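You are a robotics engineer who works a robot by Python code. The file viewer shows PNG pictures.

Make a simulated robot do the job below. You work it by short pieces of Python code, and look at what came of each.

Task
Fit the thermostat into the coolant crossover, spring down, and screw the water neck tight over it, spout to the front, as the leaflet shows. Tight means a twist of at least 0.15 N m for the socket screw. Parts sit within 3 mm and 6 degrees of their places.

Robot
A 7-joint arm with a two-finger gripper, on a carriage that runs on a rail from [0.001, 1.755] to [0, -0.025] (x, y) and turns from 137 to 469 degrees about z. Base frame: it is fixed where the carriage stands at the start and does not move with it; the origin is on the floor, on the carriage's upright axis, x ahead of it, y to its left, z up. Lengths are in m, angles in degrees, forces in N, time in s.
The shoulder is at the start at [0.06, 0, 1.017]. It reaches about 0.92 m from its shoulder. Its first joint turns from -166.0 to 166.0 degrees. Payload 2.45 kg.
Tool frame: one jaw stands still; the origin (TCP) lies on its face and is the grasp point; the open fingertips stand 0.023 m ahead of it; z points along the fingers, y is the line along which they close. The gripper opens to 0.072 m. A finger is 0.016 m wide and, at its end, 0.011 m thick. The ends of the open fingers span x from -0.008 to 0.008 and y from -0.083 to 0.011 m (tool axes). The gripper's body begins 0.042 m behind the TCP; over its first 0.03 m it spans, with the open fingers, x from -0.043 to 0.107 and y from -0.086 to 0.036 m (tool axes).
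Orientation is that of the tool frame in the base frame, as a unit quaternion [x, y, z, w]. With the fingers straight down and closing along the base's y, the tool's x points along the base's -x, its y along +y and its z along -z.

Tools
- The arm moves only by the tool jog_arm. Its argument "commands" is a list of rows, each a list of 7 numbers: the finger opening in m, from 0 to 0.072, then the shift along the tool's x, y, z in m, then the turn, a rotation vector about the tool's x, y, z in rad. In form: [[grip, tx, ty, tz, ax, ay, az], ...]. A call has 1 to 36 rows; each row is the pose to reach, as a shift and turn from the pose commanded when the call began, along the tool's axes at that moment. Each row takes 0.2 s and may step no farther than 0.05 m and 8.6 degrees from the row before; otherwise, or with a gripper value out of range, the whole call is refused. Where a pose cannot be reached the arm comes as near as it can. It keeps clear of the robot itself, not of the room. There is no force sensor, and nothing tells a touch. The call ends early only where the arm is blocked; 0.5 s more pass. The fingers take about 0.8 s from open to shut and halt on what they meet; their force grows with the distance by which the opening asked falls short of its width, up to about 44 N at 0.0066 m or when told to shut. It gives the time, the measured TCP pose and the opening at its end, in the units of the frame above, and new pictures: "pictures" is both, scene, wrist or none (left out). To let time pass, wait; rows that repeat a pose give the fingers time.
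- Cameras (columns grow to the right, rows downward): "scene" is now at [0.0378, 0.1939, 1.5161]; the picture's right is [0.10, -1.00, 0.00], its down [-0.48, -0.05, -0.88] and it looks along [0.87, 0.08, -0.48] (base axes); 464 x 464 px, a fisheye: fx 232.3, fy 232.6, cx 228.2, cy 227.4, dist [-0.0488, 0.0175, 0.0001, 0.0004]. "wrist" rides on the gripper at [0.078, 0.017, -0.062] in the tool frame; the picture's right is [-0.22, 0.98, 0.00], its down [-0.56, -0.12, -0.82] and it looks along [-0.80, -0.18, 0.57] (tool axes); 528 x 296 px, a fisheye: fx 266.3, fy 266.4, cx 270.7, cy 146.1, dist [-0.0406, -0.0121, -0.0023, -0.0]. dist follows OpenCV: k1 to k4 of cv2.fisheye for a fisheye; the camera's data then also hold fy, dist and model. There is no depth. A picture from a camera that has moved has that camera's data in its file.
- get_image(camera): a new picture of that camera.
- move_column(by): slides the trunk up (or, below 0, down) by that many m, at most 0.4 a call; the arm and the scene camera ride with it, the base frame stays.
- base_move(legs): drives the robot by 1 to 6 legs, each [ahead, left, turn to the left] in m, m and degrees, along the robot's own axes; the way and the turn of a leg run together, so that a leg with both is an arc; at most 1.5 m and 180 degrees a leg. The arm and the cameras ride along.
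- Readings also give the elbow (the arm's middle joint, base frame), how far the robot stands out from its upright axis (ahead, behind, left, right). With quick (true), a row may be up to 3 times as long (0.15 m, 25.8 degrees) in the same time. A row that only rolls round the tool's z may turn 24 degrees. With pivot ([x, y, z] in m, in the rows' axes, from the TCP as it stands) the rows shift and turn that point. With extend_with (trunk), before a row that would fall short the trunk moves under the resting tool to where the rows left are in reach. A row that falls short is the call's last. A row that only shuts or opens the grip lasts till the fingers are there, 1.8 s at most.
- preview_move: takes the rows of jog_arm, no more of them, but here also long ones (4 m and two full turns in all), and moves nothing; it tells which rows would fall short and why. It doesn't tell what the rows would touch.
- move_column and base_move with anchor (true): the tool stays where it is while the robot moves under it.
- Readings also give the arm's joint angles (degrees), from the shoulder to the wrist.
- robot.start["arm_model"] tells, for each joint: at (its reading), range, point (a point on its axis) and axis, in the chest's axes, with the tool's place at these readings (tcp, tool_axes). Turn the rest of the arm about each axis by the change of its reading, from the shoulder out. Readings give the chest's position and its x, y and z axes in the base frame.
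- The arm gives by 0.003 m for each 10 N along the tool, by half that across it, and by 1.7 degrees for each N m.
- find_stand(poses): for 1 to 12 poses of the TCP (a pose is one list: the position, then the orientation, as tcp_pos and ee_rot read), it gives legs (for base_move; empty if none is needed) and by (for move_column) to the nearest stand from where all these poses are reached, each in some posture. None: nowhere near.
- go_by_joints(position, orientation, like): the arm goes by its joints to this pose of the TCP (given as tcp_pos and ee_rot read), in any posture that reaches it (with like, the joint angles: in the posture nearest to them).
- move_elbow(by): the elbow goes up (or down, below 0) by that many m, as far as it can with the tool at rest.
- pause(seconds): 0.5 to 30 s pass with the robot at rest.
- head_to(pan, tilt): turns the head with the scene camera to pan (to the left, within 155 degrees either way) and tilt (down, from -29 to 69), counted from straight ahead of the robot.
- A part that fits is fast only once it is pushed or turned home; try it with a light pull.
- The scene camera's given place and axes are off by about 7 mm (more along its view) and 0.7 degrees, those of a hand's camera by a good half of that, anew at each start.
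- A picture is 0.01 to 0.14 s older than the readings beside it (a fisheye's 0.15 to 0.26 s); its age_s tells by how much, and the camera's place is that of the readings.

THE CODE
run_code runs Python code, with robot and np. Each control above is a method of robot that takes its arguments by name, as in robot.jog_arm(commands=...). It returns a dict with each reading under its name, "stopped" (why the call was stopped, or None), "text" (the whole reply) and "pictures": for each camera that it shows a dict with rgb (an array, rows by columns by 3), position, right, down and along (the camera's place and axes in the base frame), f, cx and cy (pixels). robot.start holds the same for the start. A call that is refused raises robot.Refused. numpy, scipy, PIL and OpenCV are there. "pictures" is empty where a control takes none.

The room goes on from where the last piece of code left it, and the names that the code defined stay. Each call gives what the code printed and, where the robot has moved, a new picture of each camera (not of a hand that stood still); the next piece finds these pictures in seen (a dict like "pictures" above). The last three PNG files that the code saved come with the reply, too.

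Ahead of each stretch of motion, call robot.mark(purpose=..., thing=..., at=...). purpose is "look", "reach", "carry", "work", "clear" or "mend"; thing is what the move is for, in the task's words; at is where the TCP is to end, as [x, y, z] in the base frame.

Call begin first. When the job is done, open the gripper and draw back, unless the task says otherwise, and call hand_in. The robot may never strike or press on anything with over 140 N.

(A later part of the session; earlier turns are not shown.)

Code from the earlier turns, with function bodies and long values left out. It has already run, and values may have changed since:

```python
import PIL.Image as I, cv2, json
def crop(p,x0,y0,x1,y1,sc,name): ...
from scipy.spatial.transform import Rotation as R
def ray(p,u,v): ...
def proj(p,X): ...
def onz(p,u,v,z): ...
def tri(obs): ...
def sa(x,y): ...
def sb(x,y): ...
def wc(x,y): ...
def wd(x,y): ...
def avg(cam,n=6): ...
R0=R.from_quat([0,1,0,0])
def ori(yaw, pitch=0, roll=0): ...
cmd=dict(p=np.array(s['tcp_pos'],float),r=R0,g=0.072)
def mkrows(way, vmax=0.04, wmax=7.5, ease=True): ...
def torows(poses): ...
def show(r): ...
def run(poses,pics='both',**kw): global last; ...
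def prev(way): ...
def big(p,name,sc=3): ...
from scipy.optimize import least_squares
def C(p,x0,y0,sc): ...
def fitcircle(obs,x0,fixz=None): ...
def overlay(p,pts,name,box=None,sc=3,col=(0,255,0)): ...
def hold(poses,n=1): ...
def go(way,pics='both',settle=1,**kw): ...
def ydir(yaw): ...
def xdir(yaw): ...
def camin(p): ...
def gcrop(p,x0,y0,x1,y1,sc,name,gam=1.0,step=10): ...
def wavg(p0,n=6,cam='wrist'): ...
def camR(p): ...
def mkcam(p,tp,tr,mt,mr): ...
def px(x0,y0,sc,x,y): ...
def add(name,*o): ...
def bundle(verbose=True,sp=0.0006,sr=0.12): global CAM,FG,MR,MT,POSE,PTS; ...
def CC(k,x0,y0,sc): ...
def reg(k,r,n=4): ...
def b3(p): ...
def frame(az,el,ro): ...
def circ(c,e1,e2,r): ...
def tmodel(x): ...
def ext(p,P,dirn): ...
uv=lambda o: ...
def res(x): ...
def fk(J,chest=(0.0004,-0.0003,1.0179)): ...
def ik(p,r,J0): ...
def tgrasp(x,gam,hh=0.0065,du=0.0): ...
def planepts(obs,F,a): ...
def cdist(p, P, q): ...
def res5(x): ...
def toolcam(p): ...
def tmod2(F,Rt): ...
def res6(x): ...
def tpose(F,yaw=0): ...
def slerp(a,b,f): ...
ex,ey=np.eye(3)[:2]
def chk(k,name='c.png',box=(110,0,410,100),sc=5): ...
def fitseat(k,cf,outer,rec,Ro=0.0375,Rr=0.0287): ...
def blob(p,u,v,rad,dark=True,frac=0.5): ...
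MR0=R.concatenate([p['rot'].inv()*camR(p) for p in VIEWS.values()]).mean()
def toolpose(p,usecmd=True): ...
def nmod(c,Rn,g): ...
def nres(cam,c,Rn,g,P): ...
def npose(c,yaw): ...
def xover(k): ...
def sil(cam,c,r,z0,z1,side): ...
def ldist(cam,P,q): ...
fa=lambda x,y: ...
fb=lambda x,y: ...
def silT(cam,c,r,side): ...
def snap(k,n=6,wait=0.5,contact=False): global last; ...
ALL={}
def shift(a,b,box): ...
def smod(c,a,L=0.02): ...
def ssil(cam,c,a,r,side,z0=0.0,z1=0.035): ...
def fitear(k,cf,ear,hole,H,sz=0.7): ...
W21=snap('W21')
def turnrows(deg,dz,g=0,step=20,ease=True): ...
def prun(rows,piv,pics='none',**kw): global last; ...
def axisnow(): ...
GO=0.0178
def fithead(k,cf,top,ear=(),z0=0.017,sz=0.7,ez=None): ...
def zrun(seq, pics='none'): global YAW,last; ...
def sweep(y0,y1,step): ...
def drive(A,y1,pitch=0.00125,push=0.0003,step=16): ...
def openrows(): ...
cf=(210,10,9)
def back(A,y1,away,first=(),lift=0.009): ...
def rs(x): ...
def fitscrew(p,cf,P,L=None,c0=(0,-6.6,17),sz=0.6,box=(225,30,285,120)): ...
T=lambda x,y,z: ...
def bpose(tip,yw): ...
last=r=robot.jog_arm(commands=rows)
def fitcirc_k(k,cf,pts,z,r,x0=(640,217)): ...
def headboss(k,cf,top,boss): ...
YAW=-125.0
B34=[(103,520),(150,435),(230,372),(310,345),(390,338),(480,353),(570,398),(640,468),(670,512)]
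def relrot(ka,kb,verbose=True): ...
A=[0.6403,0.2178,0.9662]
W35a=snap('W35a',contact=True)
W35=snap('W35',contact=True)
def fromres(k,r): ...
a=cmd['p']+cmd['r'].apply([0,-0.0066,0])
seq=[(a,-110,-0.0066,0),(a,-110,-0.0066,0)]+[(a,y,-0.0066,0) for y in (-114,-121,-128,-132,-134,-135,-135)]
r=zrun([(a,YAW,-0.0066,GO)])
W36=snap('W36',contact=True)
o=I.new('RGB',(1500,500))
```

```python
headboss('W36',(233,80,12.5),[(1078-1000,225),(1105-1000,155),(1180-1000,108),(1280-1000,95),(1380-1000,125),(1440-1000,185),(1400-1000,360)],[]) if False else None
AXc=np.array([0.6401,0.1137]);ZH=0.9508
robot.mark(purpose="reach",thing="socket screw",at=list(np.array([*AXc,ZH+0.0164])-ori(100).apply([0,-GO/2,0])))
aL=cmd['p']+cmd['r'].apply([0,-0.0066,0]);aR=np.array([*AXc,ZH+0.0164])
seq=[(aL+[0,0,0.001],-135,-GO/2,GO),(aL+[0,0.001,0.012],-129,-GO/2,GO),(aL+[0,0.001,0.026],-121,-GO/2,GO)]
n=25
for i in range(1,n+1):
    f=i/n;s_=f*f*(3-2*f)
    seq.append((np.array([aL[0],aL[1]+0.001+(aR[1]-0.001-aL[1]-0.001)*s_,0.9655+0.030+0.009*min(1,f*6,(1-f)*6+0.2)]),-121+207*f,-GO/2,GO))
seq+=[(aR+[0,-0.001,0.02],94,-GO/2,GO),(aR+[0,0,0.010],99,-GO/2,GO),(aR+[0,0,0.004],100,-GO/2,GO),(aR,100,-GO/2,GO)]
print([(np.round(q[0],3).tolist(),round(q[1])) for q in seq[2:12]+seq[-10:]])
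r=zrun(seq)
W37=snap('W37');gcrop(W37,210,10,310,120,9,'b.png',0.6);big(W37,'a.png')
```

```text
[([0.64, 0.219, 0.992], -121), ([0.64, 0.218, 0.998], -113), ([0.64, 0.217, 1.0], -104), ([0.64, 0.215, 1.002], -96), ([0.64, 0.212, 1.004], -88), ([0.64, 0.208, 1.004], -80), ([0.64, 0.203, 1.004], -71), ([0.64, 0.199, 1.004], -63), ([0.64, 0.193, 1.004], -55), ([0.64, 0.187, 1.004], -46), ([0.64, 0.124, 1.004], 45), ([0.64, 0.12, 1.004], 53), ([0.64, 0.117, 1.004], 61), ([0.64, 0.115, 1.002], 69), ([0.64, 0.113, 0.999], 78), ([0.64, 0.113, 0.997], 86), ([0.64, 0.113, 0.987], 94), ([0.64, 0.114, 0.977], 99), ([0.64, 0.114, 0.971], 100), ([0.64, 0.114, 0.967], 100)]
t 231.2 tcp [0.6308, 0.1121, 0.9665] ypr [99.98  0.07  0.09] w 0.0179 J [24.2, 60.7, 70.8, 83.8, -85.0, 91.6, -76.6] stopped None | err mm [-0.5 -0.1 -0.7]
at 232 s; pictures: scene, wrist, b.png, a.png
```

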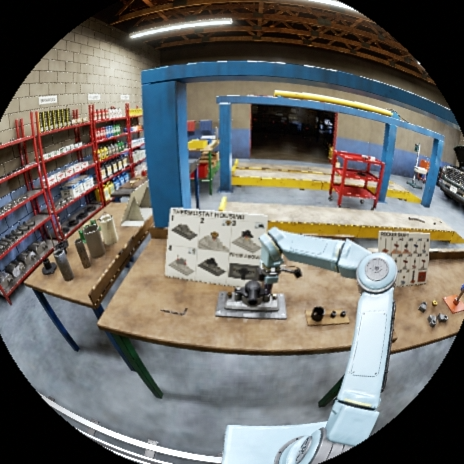

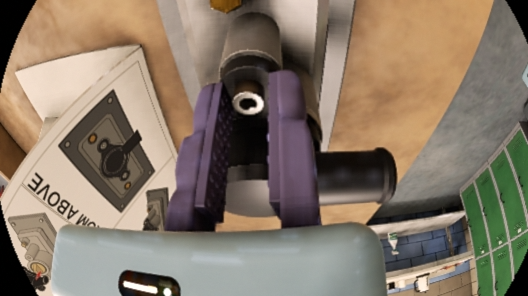

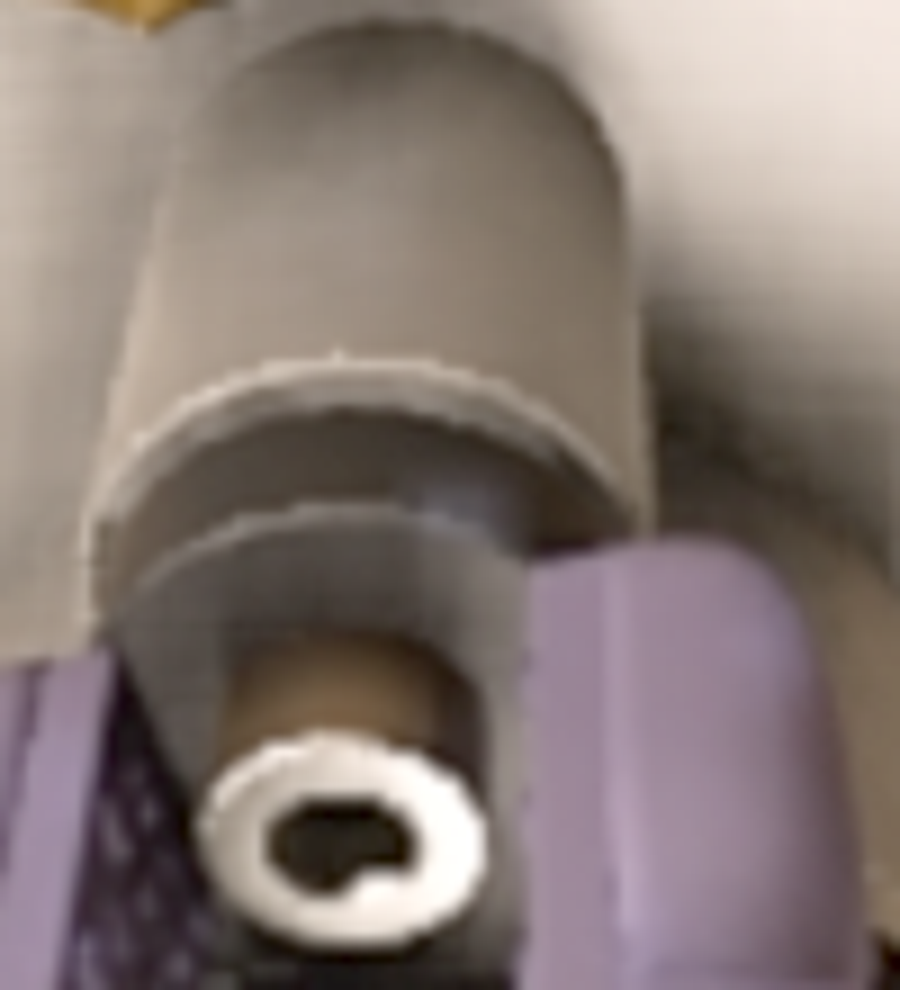

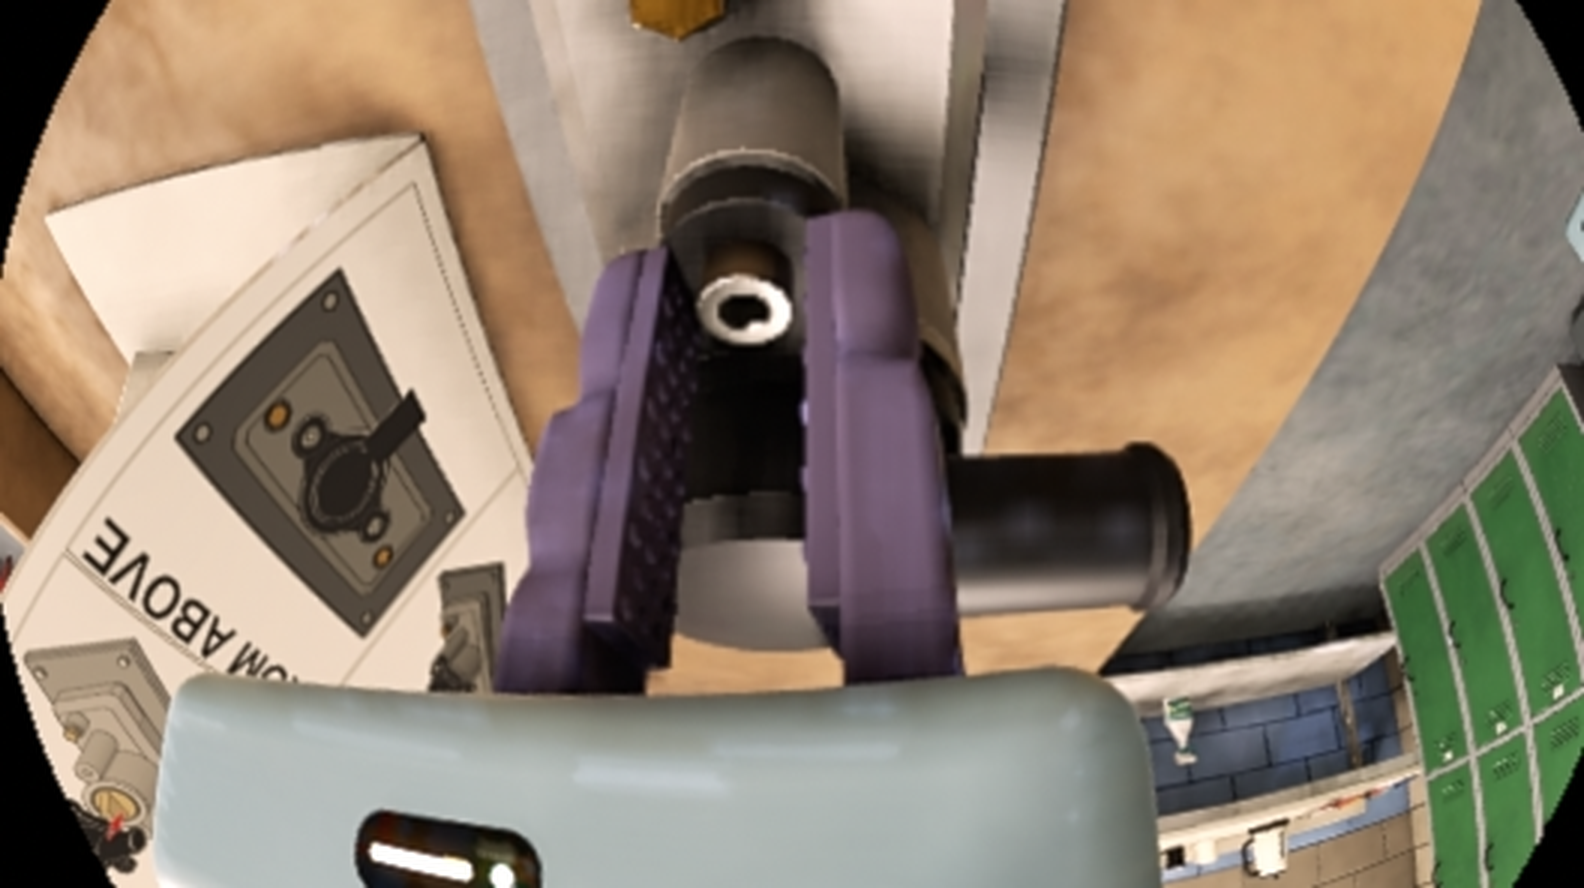

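```python
B37=[(85,550),(125,455),(200,392),(290,362),(370,357),(460,370),(550,412),(620,475),(652,535)]
c_,d_=headboss('W37',cf,[(198,835),(230,770),(335,733),(420,752),(475,800),(487,855),(440,922),(345,950),(250,918)],B37)
EB=[(105,570),(150,485),(220,435),(300,411),(370,407),(450,420),(540,460),(610,520)];ET=[(120,600),(170,555),(240,520),(340,503),(430,513),(510,545)]
print(fitcirc_k('W37',cf,B37,0.934,0.0146,(640,113)),fitcirc_k('W37',cf,EB,0.934,0.01335,(640,113)),fitcirc_k('W37',cf,ET,0.9422,0.01335,(640,113)))
for z in (0.935,0.936): print(z,fitcirc_k('W37',cf,EB,z,0.01335,(640,113)))
gcrop(W37,205,30,345,130,9,'a.png',0.55)
gcrop(W36,205,10,425,180,6,'b.png',0.55)
gcrop(W21,205,10,345,130,8,'c.png',0.55)
```

```text
W37 head in tool [ 0.14 -9.61 15.04 17.57] [0.3  0.12 0.32 0.23] [ 0.6  0.8  0.9  0.6  0.1 -0.1  0.4  1.1  0.6 -0.9 -0.4  0.1  0.1 -0.1
  0.  -0.2 -0.   0.1 -0.3] cmd world [0.6408 0.1137 0.9522]
(array([639.83, 113.88]), array([-0.5, -0. ,  0.3,  0.2, -0. ,  0. , -0.3, -0.2, -0. ])) (array([640.06, 115.43]), array([ 0.2,  0.2,  0.1, -0.1, -0.2, -0.3, -0.2,  0.7])) (array([640.1 , 115.15]), array([-0.1, -0.1,  0.1,  0.2,  0.1, -0.2]))
0.935 (array([639.92, 114.77]), array([ 0.1,  0.2,  0.2,  0. , -0.1, -0.3, -0.2,  0.5]))
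0.936 (array([639.77, 114.1 ]), array([-0.1,  0.1,  0.2,  0.1, -0.1, -0.2, -0.3,  0.4]))
at 232 s; pictures: a.png, b.png, c.png
```

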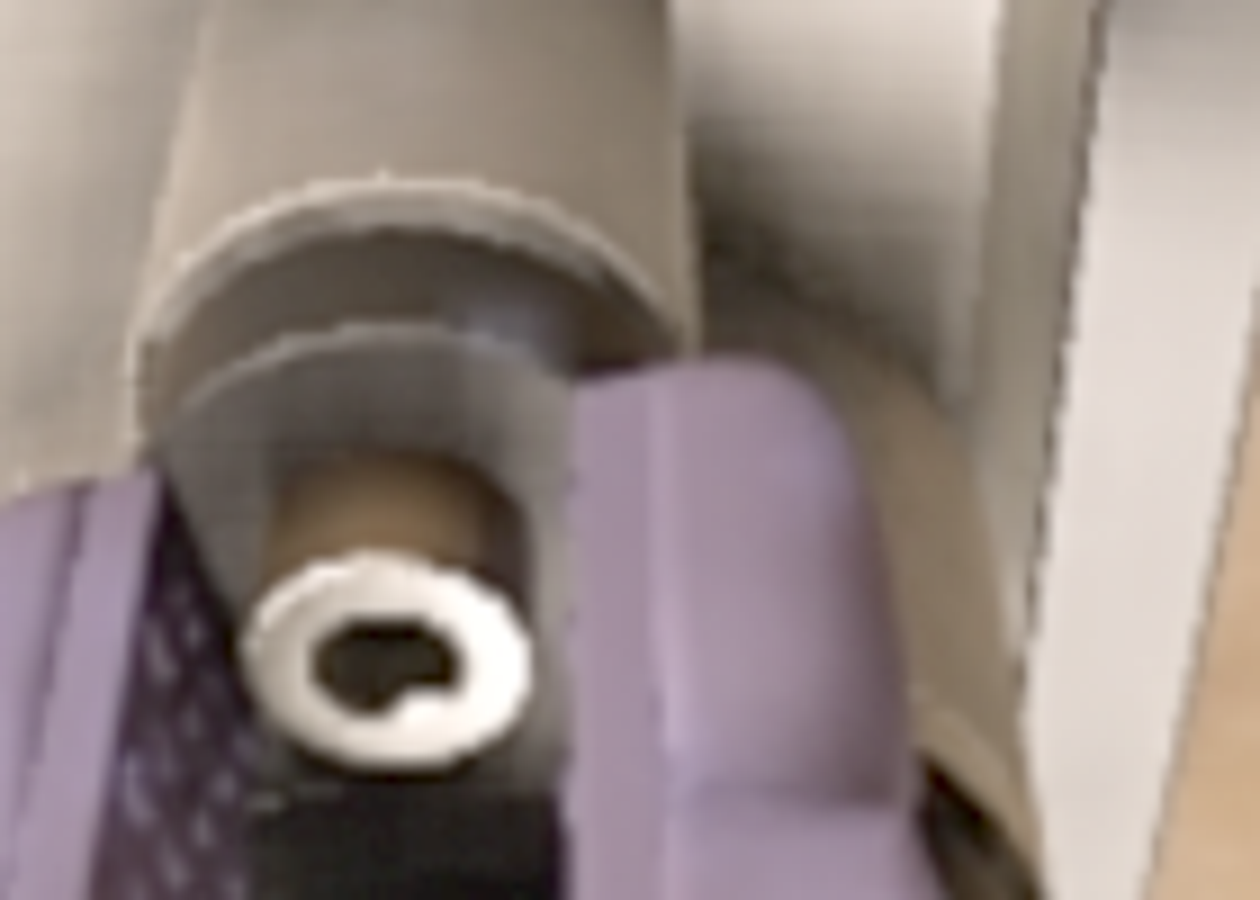

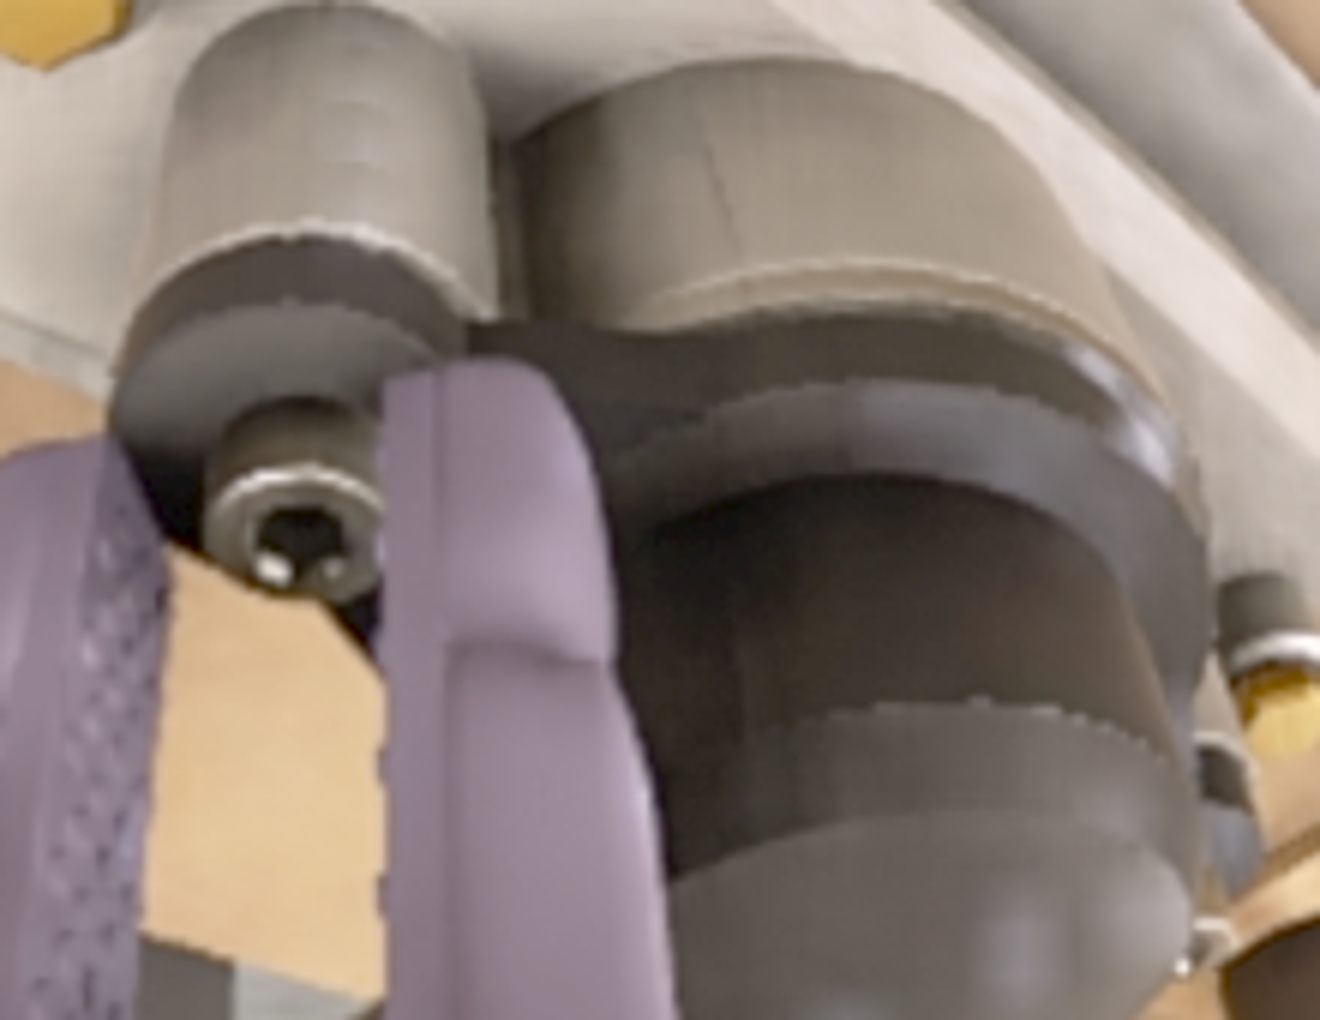

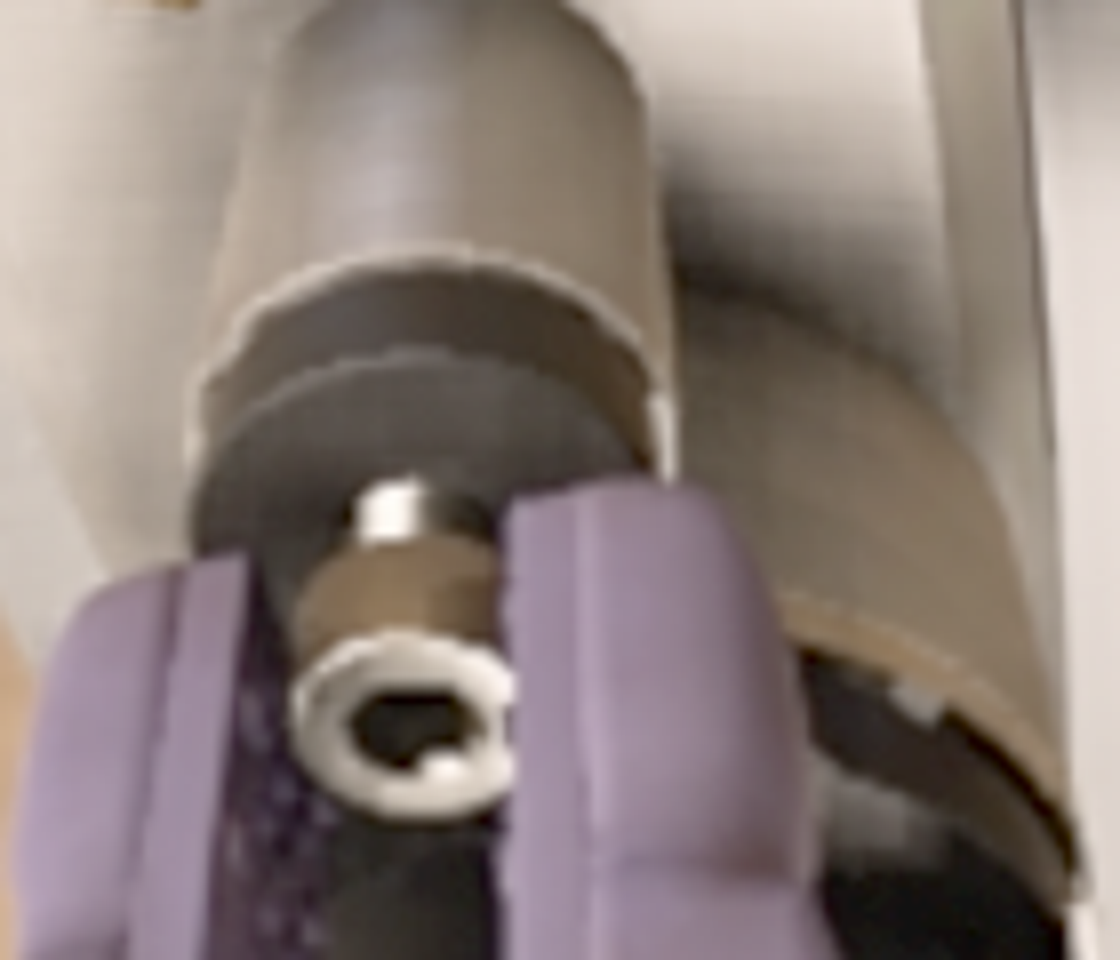

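```python
AXc=np.array([0.6403,0.1137])
robot.mark(purpose="work",thing="socket screw",at=list(np.array([*AXc,0.9662])-ori(-120).apply([0,-0.0066,0])))
r=drive([*AXc,0.9676],-125,push=0.0)
r=back([*AXc,0.9668],130,-0.0018,first=openrows())
A=np.array([*AXc,0.9668]);y0=YAW
ys=list(np.arange(123,-110,-13.))+[-107,-111,-113,-114,-114]
seq=[(A,y0,-0.0068,GO),(A,y0,-0.0066,0),(A,y0,-0.0066,0)]+[(A-[0,0,min(0.0005,0.00125*(y0-y)/360)],float(y),-0.0066,0) for y in ys]
print(ys)
r=zrun(seq,'wrist');fromres('U0',r)
snap('U1',contact=True);show(last)
a=cmd['p']+cmd['r'].apply([0,-0.0066,0])
r=zrun([(a,YAW,-0.0066,GO)])
W38=snap('W38',contact=True)
for k in ('U0','U1'): relrot(k,'W38')
gcrop(W38,210,10,310,120,9,'b.png',0.6)
```

```text
t 236.3 tcp [0.6456, 0.111, 0.9673] ypr [-124.87    0.21   -0.15] w 0.0111 J [21.1, 57.6, 62.8, 80.3, -76.9, 86.8, 144.9] stopped None | err mm [-0.1  1.1  0.5]
t 242.2 tcp [0.6332, 0.1075, 0.9673] ypr [130.05  -0.06   0.15] w 0.0176 J [24.8, 61.4, 71.8, 83.4, -86.2, 92.6, -107.3] stopped None | err mm [-0.3 -0.5  0.5]
[np.float64(123.0), np.float64(110.0), np.float64(97.0), np.float64(84.0), np.float64(71.0), np.float64(58.0), np.float64(45.0), np.float64(32.0), np.float64(19.0), np.float64(6.0), np.float64(-7.0), np.float64(-20.0), np.float64(-33.0), np.float64(-46.0), np.float64(-59.0), np.float64(-72.0), np.float64(-85.0), np.float64(-98.0), -107, -111, -113, -114, -114]
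t 247.9 tcp [0.645, 0.1116, 0.9675] ypr [-113.83    0.06   -0.1 ] w 0.0115 J [21.7, 58.9, 65.1, 80.1, -79.6, 88.8, 134.0] stopped None | err mm [-1.3  0.6  1.2]
U0 age 0.237 t 247.9
t 248.4 tcp [0.645, 0.1116, 0.9675] ypr [-113.83    0.06   -0.1 ] w 0.0115 J [21.7, 58.9, 65.1, 80.1, -79.5, 88.7, 134.1] stopped None | err mm [-1.3  0.6  1.2]
t 249.1 tcp [0.6445, 0.1097, 0.9687] ypr [-113.92    0.06   -0.1 ] w 0.0173 J [21.7, 58.9, 65.0, 80.0, -79.5, 88.7, 134.0] stopped None | err mm [-1.8 -1.3  2.4]
U0 -> W38 n 155 shift mm [ 0.51 -4.16 -1.01] rot deg (base) [ 0.023 -0.049 -0.945] med res px 0.21441158947649797
U1 -> W38 n 156 shift mm [ 0.3  -1.71 -0.45] rot deg (base) [-0.021 -0.01  -0.059] med res px 0.10083964332973494
at 250 s; pictures: scene, wrist, b.png
```

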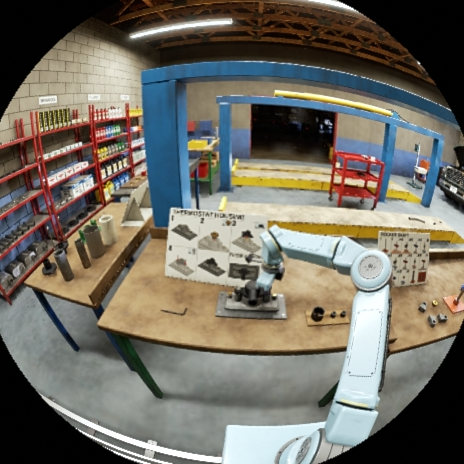

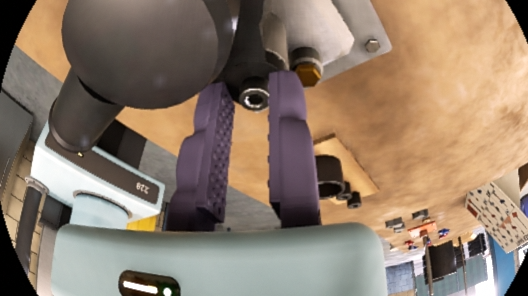

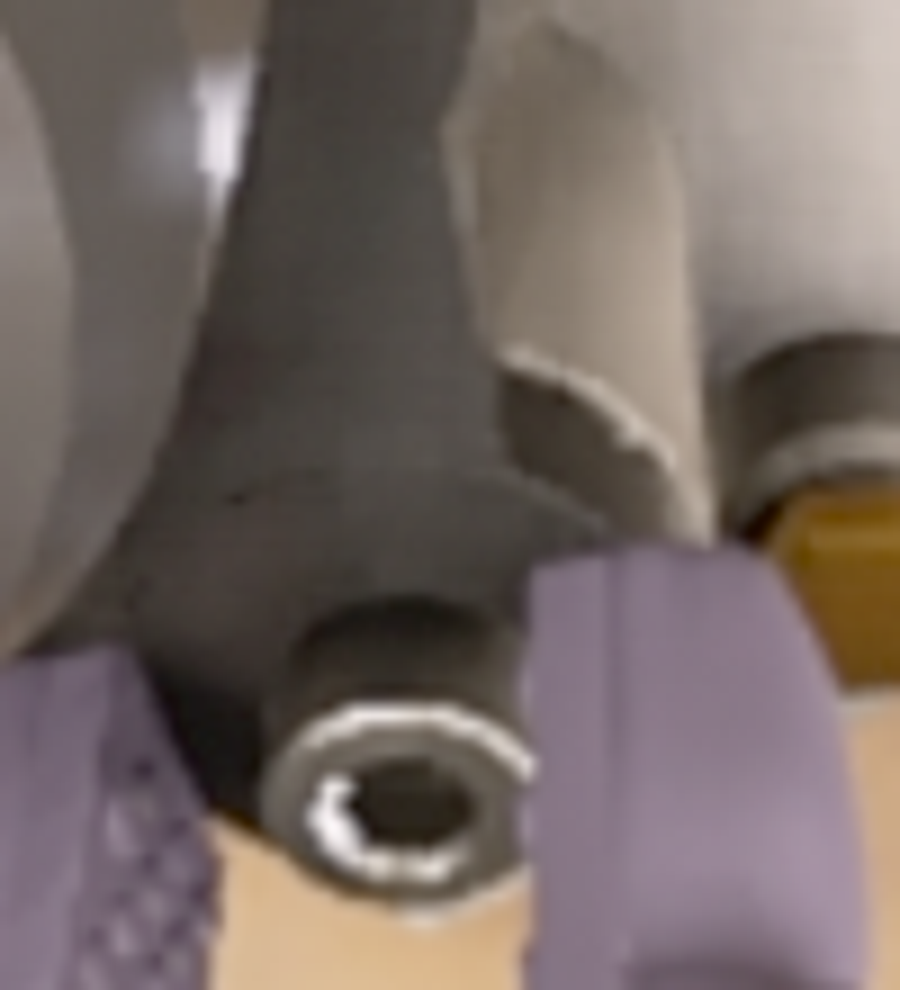

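```python
B38=[(505,345),(560,365),(620,405),(675,470),(712,540)]
c38,d_=headboss('W38',cf,[(262,800),(297,740),(395,702),(470,718),(530,765),(500,885),(405,912),(315,882)],B38)
def rect(k,c,size=0.009,n=360,gam=0.6):
    tc=toolcam(ALL[k]);tp,tr=POSE[k]
    g=np.linspace(-size,size,n);U,V=np.meshgrid(g,g)
    X,Y=tr.inv().apply([ex,ey])
    P=c+np.outer(-V.ravel(),X)+np.outer(-U.ravel(),Y)   # up = base +x, left = base +y
    q=proj(tc,P).astype(np.float32).reshape(n,n,2)
    im=cv2.remap(ALL[k]['f32'].astype(np.float32),q[...,0],q[...,1],cv2.INTER_LANCZOS4)
    return I.fromarray((np.clip(im/255,0,1)**gam*255).astype(np.uint8))
def headonly(k,cf,top,z=0.9502):
    tc=toolcam(ALL[k]);tp,tr=POSE[k];X,Y=tr.inv().apply([ex,ey]);zz=tp[2]-z
    o=least_squares(lambda x:[cdist(tc,circ(np.array([x[0]*1e-3,x[1]*1e-3,zz]),X,Y,0.0064),px(*cf,*q)) for q in top],[0,-8]);return np.array([*o.x*1e-3,zz])
HC={'W26':np.array([-0.67,-8.22,16.75])*1e-3,'W27':np.array([0.5,-9.38,16.44])*1e-3,'W37':np.array([0.14,-9.61,15.04])*1e-3,'W38':c38,'W33':np.array([-0.18,-9.15,16.13])*1e-3,'W34':np.array([0.04,-8.77,17.23])*1e-3}
HC['W35']=headonly('W35',(233,80,12.5),[(77,235),(110,155),(190,105),(280,95),(370,112),(440,165),(400,365),(290,392)])
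HC['W36']=headonly('W36',(233,80,12.5),[(78,225),(105,155),(180,108),(280,95),(380,125),(440,185),(400,362)])
o=I.new('RGB',(1440,720))
for i,k in enumerate(['W26','W27','W37','W38','W33','W34','W35','W36']): o.paste(rect(k,HC[k]),(360*(i%4),360*(i//4)))
o.save('a.png')
```

```text
W38 head in tool [-0.23 -7.1  16.95 16.98] [0.34 0.11 0.36 0.25] [ 0.1 -0.1  0.6  0.2 -0.   0.2  0.6 -0.1  0.3  0.2 -0.3 -0.7  0.4 -0.2] cmd world [0.6398 0.1137 0.9493]
Traceback (most recent call last):
  File "code87", line 19, in <module>
    for i,k in enumerate(['W26','W27','W37','W38','W33','W34','W35','W36']): o.paste(rect(k,HC[k]),(360*(i%4),360*(i//4)))
                                                                                     ~~~~^^^^^^^^^
  File "code87", line 5, in rect
    tc=toolcam(ALL[k]);tp,tr=POSE[k]
                             ~~~~^^^
KeyError: 'W26'
at 250 s; pictures: none, as the robot has not moved
```

```python
for k,p in ALL.items():
    if k not in POSE: POSE[k]=toolpose(p);CAM[k]=mkcam(p,*POSE[k],MT,MR)
o=I.new('RGB',(1440,720))
for i,k in enumerate(['W26','W27','W37','W38','W33','W34','W35','W36']): o.paste(rect(k,HC[k]),(360*(i%4),360*(i//4)))
o.save('a.png')
o=I.new('RGB',(1500,900));o.paste(gcrop(ALL['W35'],215,25,298,125,9,None,.6),(0,0));o.paste(gcrop(ALL['W36'],215,25,298,125,9,None,.6),(750,0));o.save('b.png')
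```

```text
at 250 s; pictures: a.png, b.png
```

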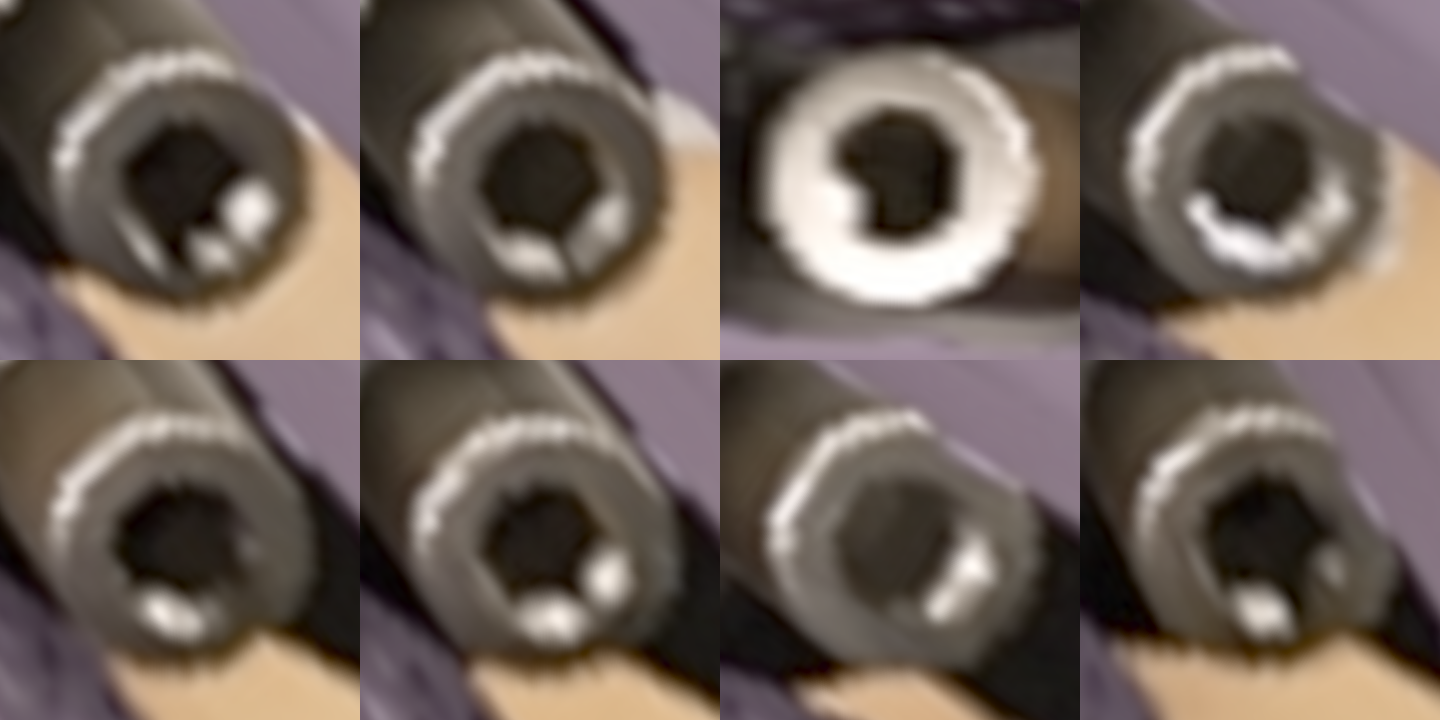

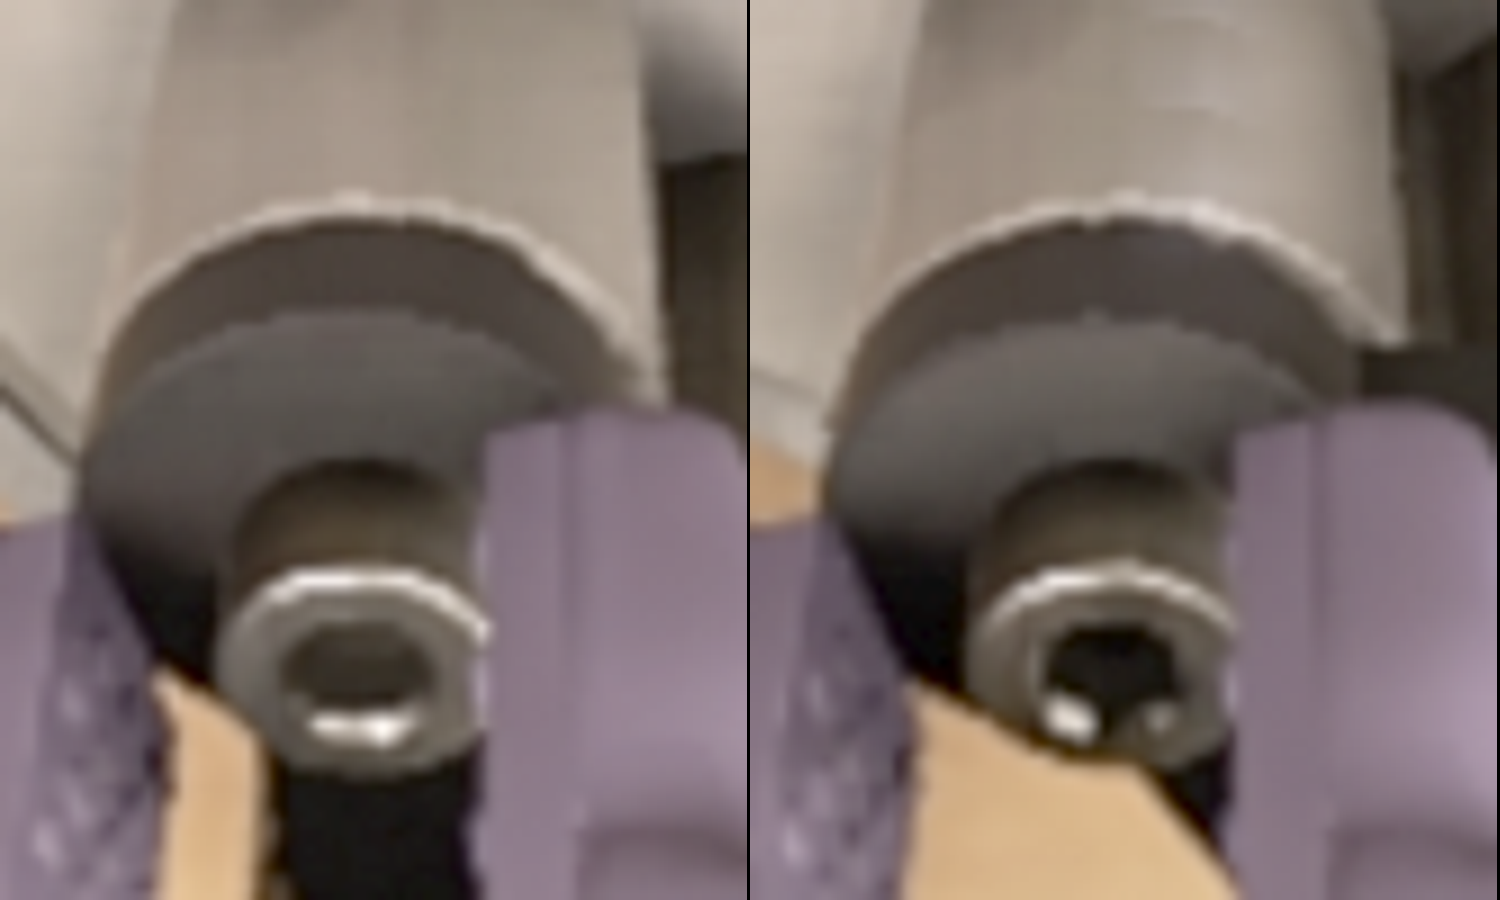

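```python
A=cmd['p']+cmd['r'].apply([0,-0.0066,0]);A0=A.copy()
robot.mark(purpose="work",thing="socket screw",at=list(cmd['p']))
seq=[(A,-114,-GO/2,GO),(A,-106,-GO/2,GO),(A,-94,-GO/2,GO),(A,-84,-GO/2,GO),(A,-84,-0.0068,GO),(A,-84,-0.0066,0),(A,-84,-0.0066,0),(A,-92,-0.0066,0),(A,-106,-0.0066,0),(A,-114,-0.0066,0)]
r=zrun(seq);snap('V0',contact=True)
r=zrun([(A-[0,0,z],-114,-0.0066,0) for z in (0.004,0.008,0.011)]);snap('V1',contact=True);show(last)
r=zrun([(A-[0,0,0.005],-114,-0.0066,0),(A,-114,-0.0066,0),(A,-114,-0.0066,GO)]);W39=snap('W39',contact=True)
print('boss shift px V0->V1',shift(ALL['V0'],ALL['V1'],(262,35,300,68)),'head',shift(ALL['V0'],ALL['V1'],(243,84,267,110)))
o=I.new('RGB',(1440,1000))
for i,k in enumerate(('W38','W39','V0','V1')): o.paste(gcrop(ALL[k],215,45,305,115,8 if i<2 else 8,None,.6).crop((0,60,720,560)),(720*(i%2),500*(i//2)))
o.save('b.png')
```

```text
t 252.4 tcp [0.6456, 0.1104, 0.9673] ypr [-113.41   -0.07   -0.32] w 0.0116 J [21.6, 59.1, 65.2, 79.9, -79.8, 89.0, 133.4] stopped None | err mm [-0.7 -0.6  1. ]
t 253.7 tcp [0.6454, 0.1103, 0.9673] ypr [-113.67    0.22   -0.13] w 0.0116 J [21.6, 59.2, 65.0, 79.9, -79.6, 88.6, 133.9] stopped None | err mm [-0.9 -0.7 12. ]
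t 254.2 tcp [0.6454, 0.1103, 0.9673] ypr [-113.67    0.22   -0.13] w 0.0116 J [21.6, 59.1, 65.0, 79.9, -79.6, 88.6, 133.9] stopped None | err mm [-0.9 -0.7 12. ]
t 255.1 tcp [0.647, 0.109, 0.9663] ypr [-113.99    0.22   -0.13] w 0.0172 J [21.6, 58.8, 64.8, 80.1, -79.3, 88.4, 134.1] stopped None | err mm [ 0.7 -2.   0. ]
boss shift px V0->V1 (array([-0.07,  0.12], dtype=float32), 0.992) head (array([-0.06, -0.02], dtype=float32), 0.961)
at 256 s; pictures: scene, wrist, b.png
```

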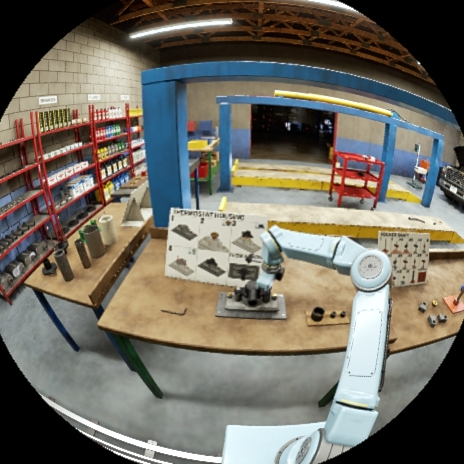

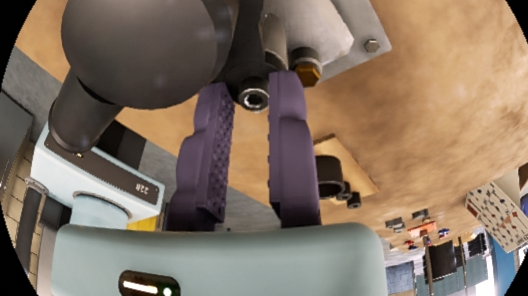

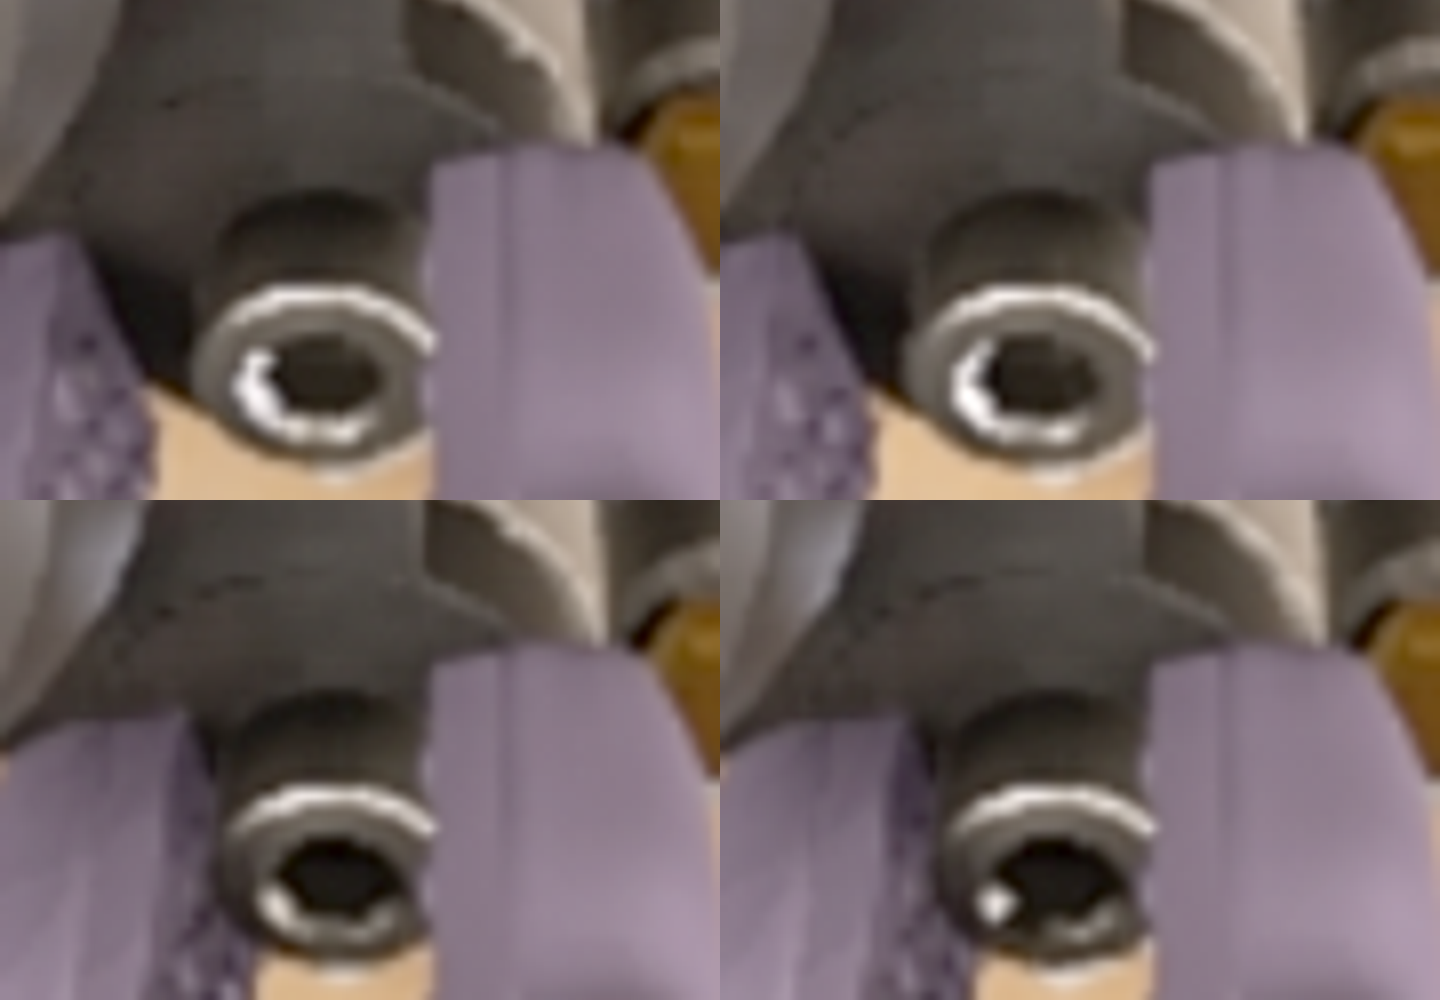

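```python
def yawof(p): return (p['rot']*R0.inv()).as_euler('ZYX',degrees=True).round(2),(camR(p)*MR0.inv()*R0.inv()).as_euler('ZYX',degrees=True).round(2)
for k in ('V0','V1','W39','U0','U1','W38','T0','T1','T3','W36','W35a','W35'): print(k,*yawof(ALL[k]))
relrot('V0','W39');relrot('V1','W39');relrot('V0','V1')
def farrot(ka,kb):
    # rotation from far things only (floor and walls), shift taken as negligible
    A=ALL[ka]['f32'].mean(2).astype(np.uint8);B=ALL[kb]['f32'].mean(2).astype(np.uint8);cam=CAM[ka]
    m=np.full(A.shape,255,np.uint8);m[:,160:328]=0;m[215:,42:395]=0
    yy,xx=np.mgrid[:296,:528];m[np.hypot(xx-270.7,yy-146.1)>258]=0;m[:6]=0;m[-6:]=0
    P=cv2.goodFeaturesToTrack(A,600,0.005,4,mask=m);Q,st,_=cv2.calcOpticalFlowPyrLK(A,B,P,None,winSize=(11,11),maxLevel=2,criteria=(3,50,0.001))
    az=[]
    for p,q,ok in zip(P[:,0],Q[:,0],st[:,0]):
        d=ray(cam,*p)[1];e=ray(cam,*q)[1]
        if ok and d[2]>-0.2: az.append((np.degrees(np.arctan2(d[1],d[0])-np.arctan2(e[1],e[0]))+180)%360-180)
    az=np.array(az);print(ka,'->',kb,'far yaw',np.round(np.percentile(az,[25,50,75]),3),len(az))
for a_,b_ in (('V0','W39'),('V1','W39'),('U0','W38'),('U1','W38'),('T0','W36'),('T1','W36'),('T3','W36'),('W35a','W35'),('W34a','W34')): farrot(a_,b_)
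```

```text
V0 [-113.67    0.03   -0.25] [-113.61    0.04   -0.43]
V1 [-113.67    0.22   -0.13] [-113.78    0.24   -0.14]
W39 [-113.99    0.22   -0.13] [-113.96    0.18   -0.07]
U0 [-113.83    0.06   -0.1 ] [-113.76    0.09   -0.11]
U1 [-113.83    0.06   -0.1 ] [-113.88    0.12   -0.1 ]
W38 [-113.83    0.06   -0.1 ] [-113.96    0.13   -0.14]
T0 [-134.97    0.15   -0.06] [-135.02    0.01   -0.14]
T1 [-135.08    0.09   -0.21] [-135.1     0.01   -0.25]
T3 [-135.08    0.09   -0.21] [-135.12    0.02   -0.25]
W36 [-135.33   -0.02   -0.26] [-135.28    0.02   -0.25]
W35a [-109.79    0.04   -0.25] [-109.89    0.05   -0.27]
W35 [-110.2     0.13   -0.19] [-110.16    0.15   -0.25]
V0 -> W39 n 174 shift mm [ 0.09 -2.66 -0.79] rot deg (base) [-0.044 -0.318 -0.404] med res px 0.18022986426696264
V1 -> W39 n 165 shift mm [ 0.96 -1.63 -1.11] rot deg (base) [-0.194 -0.011 -0.253] med res px 0.13075897889653731
V0 -> V1 n 174 shift mm [-0.36 -0.52  0.51] rot deg (base) [ 0.139 -0.313 -0.154] med res px 0.139875463220406
V0 -> W39 far yaw [-0.412 -0.374 -0.348] 163
V1 -> W39 far yaw [-0.248 -0.214 -0.193] 147
U0 -> W38 far yaw [-0.973 -0.923 -0.894] 153
U1 -> W38 far yaw [-0.07  -0.048 -0.035] 151
T0 -> W36 far yaw [-0.876 -0.847 -0.829] 210
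T1 -> W36 far yaw [-0.208 -0.18  -0.156] 219
T3 -> W36 far yaw [-0.184 -0.133 -0.093] 210
W35a -> W35 far yaw [-0.266 -0.237 -0.217] 159
W34a -> W34 far yaw [0.294 0.333 0.362] 175
at 256 s; pictures: none, as the robot has not moved
```

```python
aR=cmd['p']+cmd['r'].apply([0,-0.0066,0]);aL=np.array([0.6403,0.2178,0.9674])
robot.mark(purpose="reach",thing="socket screw",at=list(aL-ori(-80).apply([0,-GO/2,0])))
seq=[(aR+[0,0,0.002],-114,-GO/2,GO),(aR+[0,0,0.014],-112,-GO/2,GO),(aR+[0,0.002,0.03],-108,-GO/2,GO),(aR+[0,0.016,0.039],-102,-GO/2,GO),(aR+[0,0.04,0.04],-96,-GO/2,GO),(aR+[0,0.066,0.04],-90,-GO/2,GO),(aL+[0,-0.014,0.038],-85,-GO/2,GO),(aL+[0,-0.001,0.029],-82,-GO/2,GO),(aL+[0,0,0.016],-80,-GO/2,GO),(aL+[0,0,0.005],-80,-GO/2,GO),(aL,-80,-GO/2,GO)]
r=zrun(seq)
W40=snap('W40');gcrop(W40,210,10,310,120,9,'b.png',0.6)
```

```text
t 258.1 tcp [0.6483, 0.2186, 0.9678] ypr [-79.93   0.24   0.1 ] w 0.0178 J [8.1, 62.0, 64.6, 70.6, -82.4, 93.6, 104.3] stopped None | err mm [-0.8 -0.7  0.4]
at 259 s; pictures: scene, wrist, b.png
```

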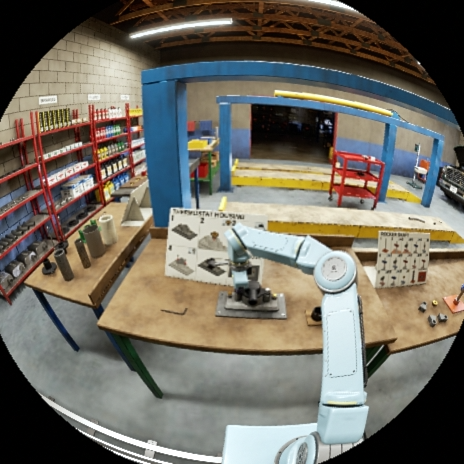

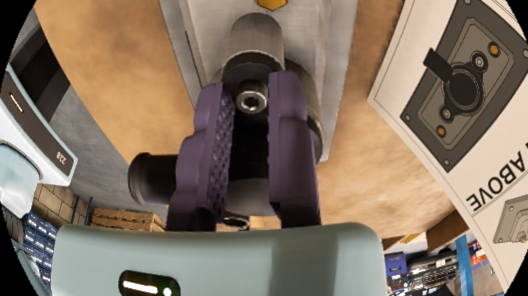

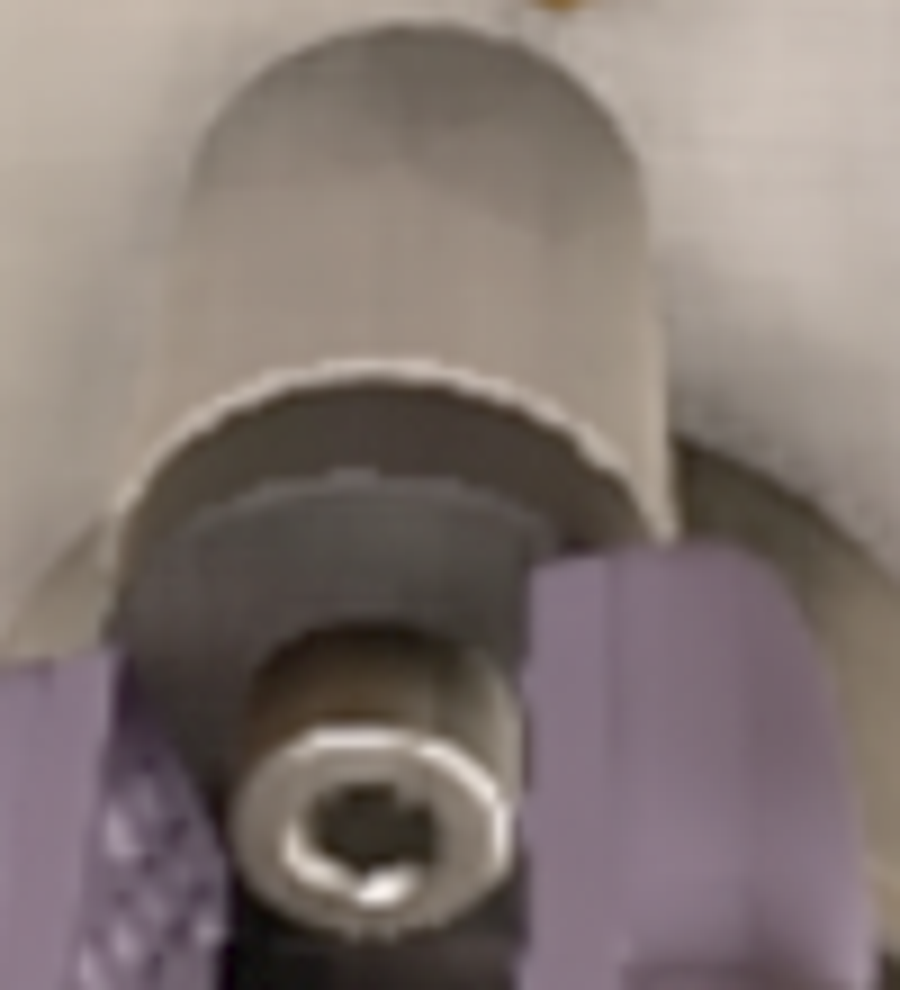

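```python
A=aL+np.array([0,-0.0003,0])
robot.mark(purpose="work",thing="socket screw",at=list(A-ori(-110).apply([0,-0.0066,0])))
seq=[(A,-80,-0.0070,GO),(A,-80,-0.0066,0),(A,-80,-0.0066,0),(A,-88,-0.0066,0),(A,-102,-0.0066,0),(A,-110,-0.0066,0)]
r=zrun(seq);snap('X0',contact=True);show(last)
r=zrun([(A,-110,-0.0066,GO)]);W41=snap('W41',contact=True)
farrot('X0','W41')
o=I.new('RGB',(1440,500))
for i,k in enumerate(('W35','W41')): o.paste(gcrop(ALL[k],215,45,305,115,8,None,.6).crop((0,60,720,560)),(720*i,0))
o.save('b.png')
```

```text
t 260.6 tcp [0.646, 0.214, 0.9674] ypr [-109.79   -0.03   -0.16] w 0.0118 J [8.6, 61.0, 63.5, 71.8, -80.7, 92.4, 134.1] stopped None | err mm [-0.5 -1.2  0. ]
t 261.1 tcp [0.646, 0.214, 0.9674] ypr [-109.95   -0.03   -0.16] w 0.0118 J [8.6, 61.0, 63.5, 71.8, -80.7, 92.4, 134.3] stopped None | err mm [-0.5 -1.2  0. ]
t 261.9 tcp [0.6465, 0.2138, 0.9674] ypr [-109.95   -0.03   -0.16] w 0.0176 J [8.6, 61.0, 63.5, 71.7, -80.7, 92.4, 134.2] stopped None | err mm [-0.  -1.4  0. ]
X0 -> W41 far yaw [0.001 0.013 0.03 ] 163
at 262 s; pictures: scene, wrist, b.png
```

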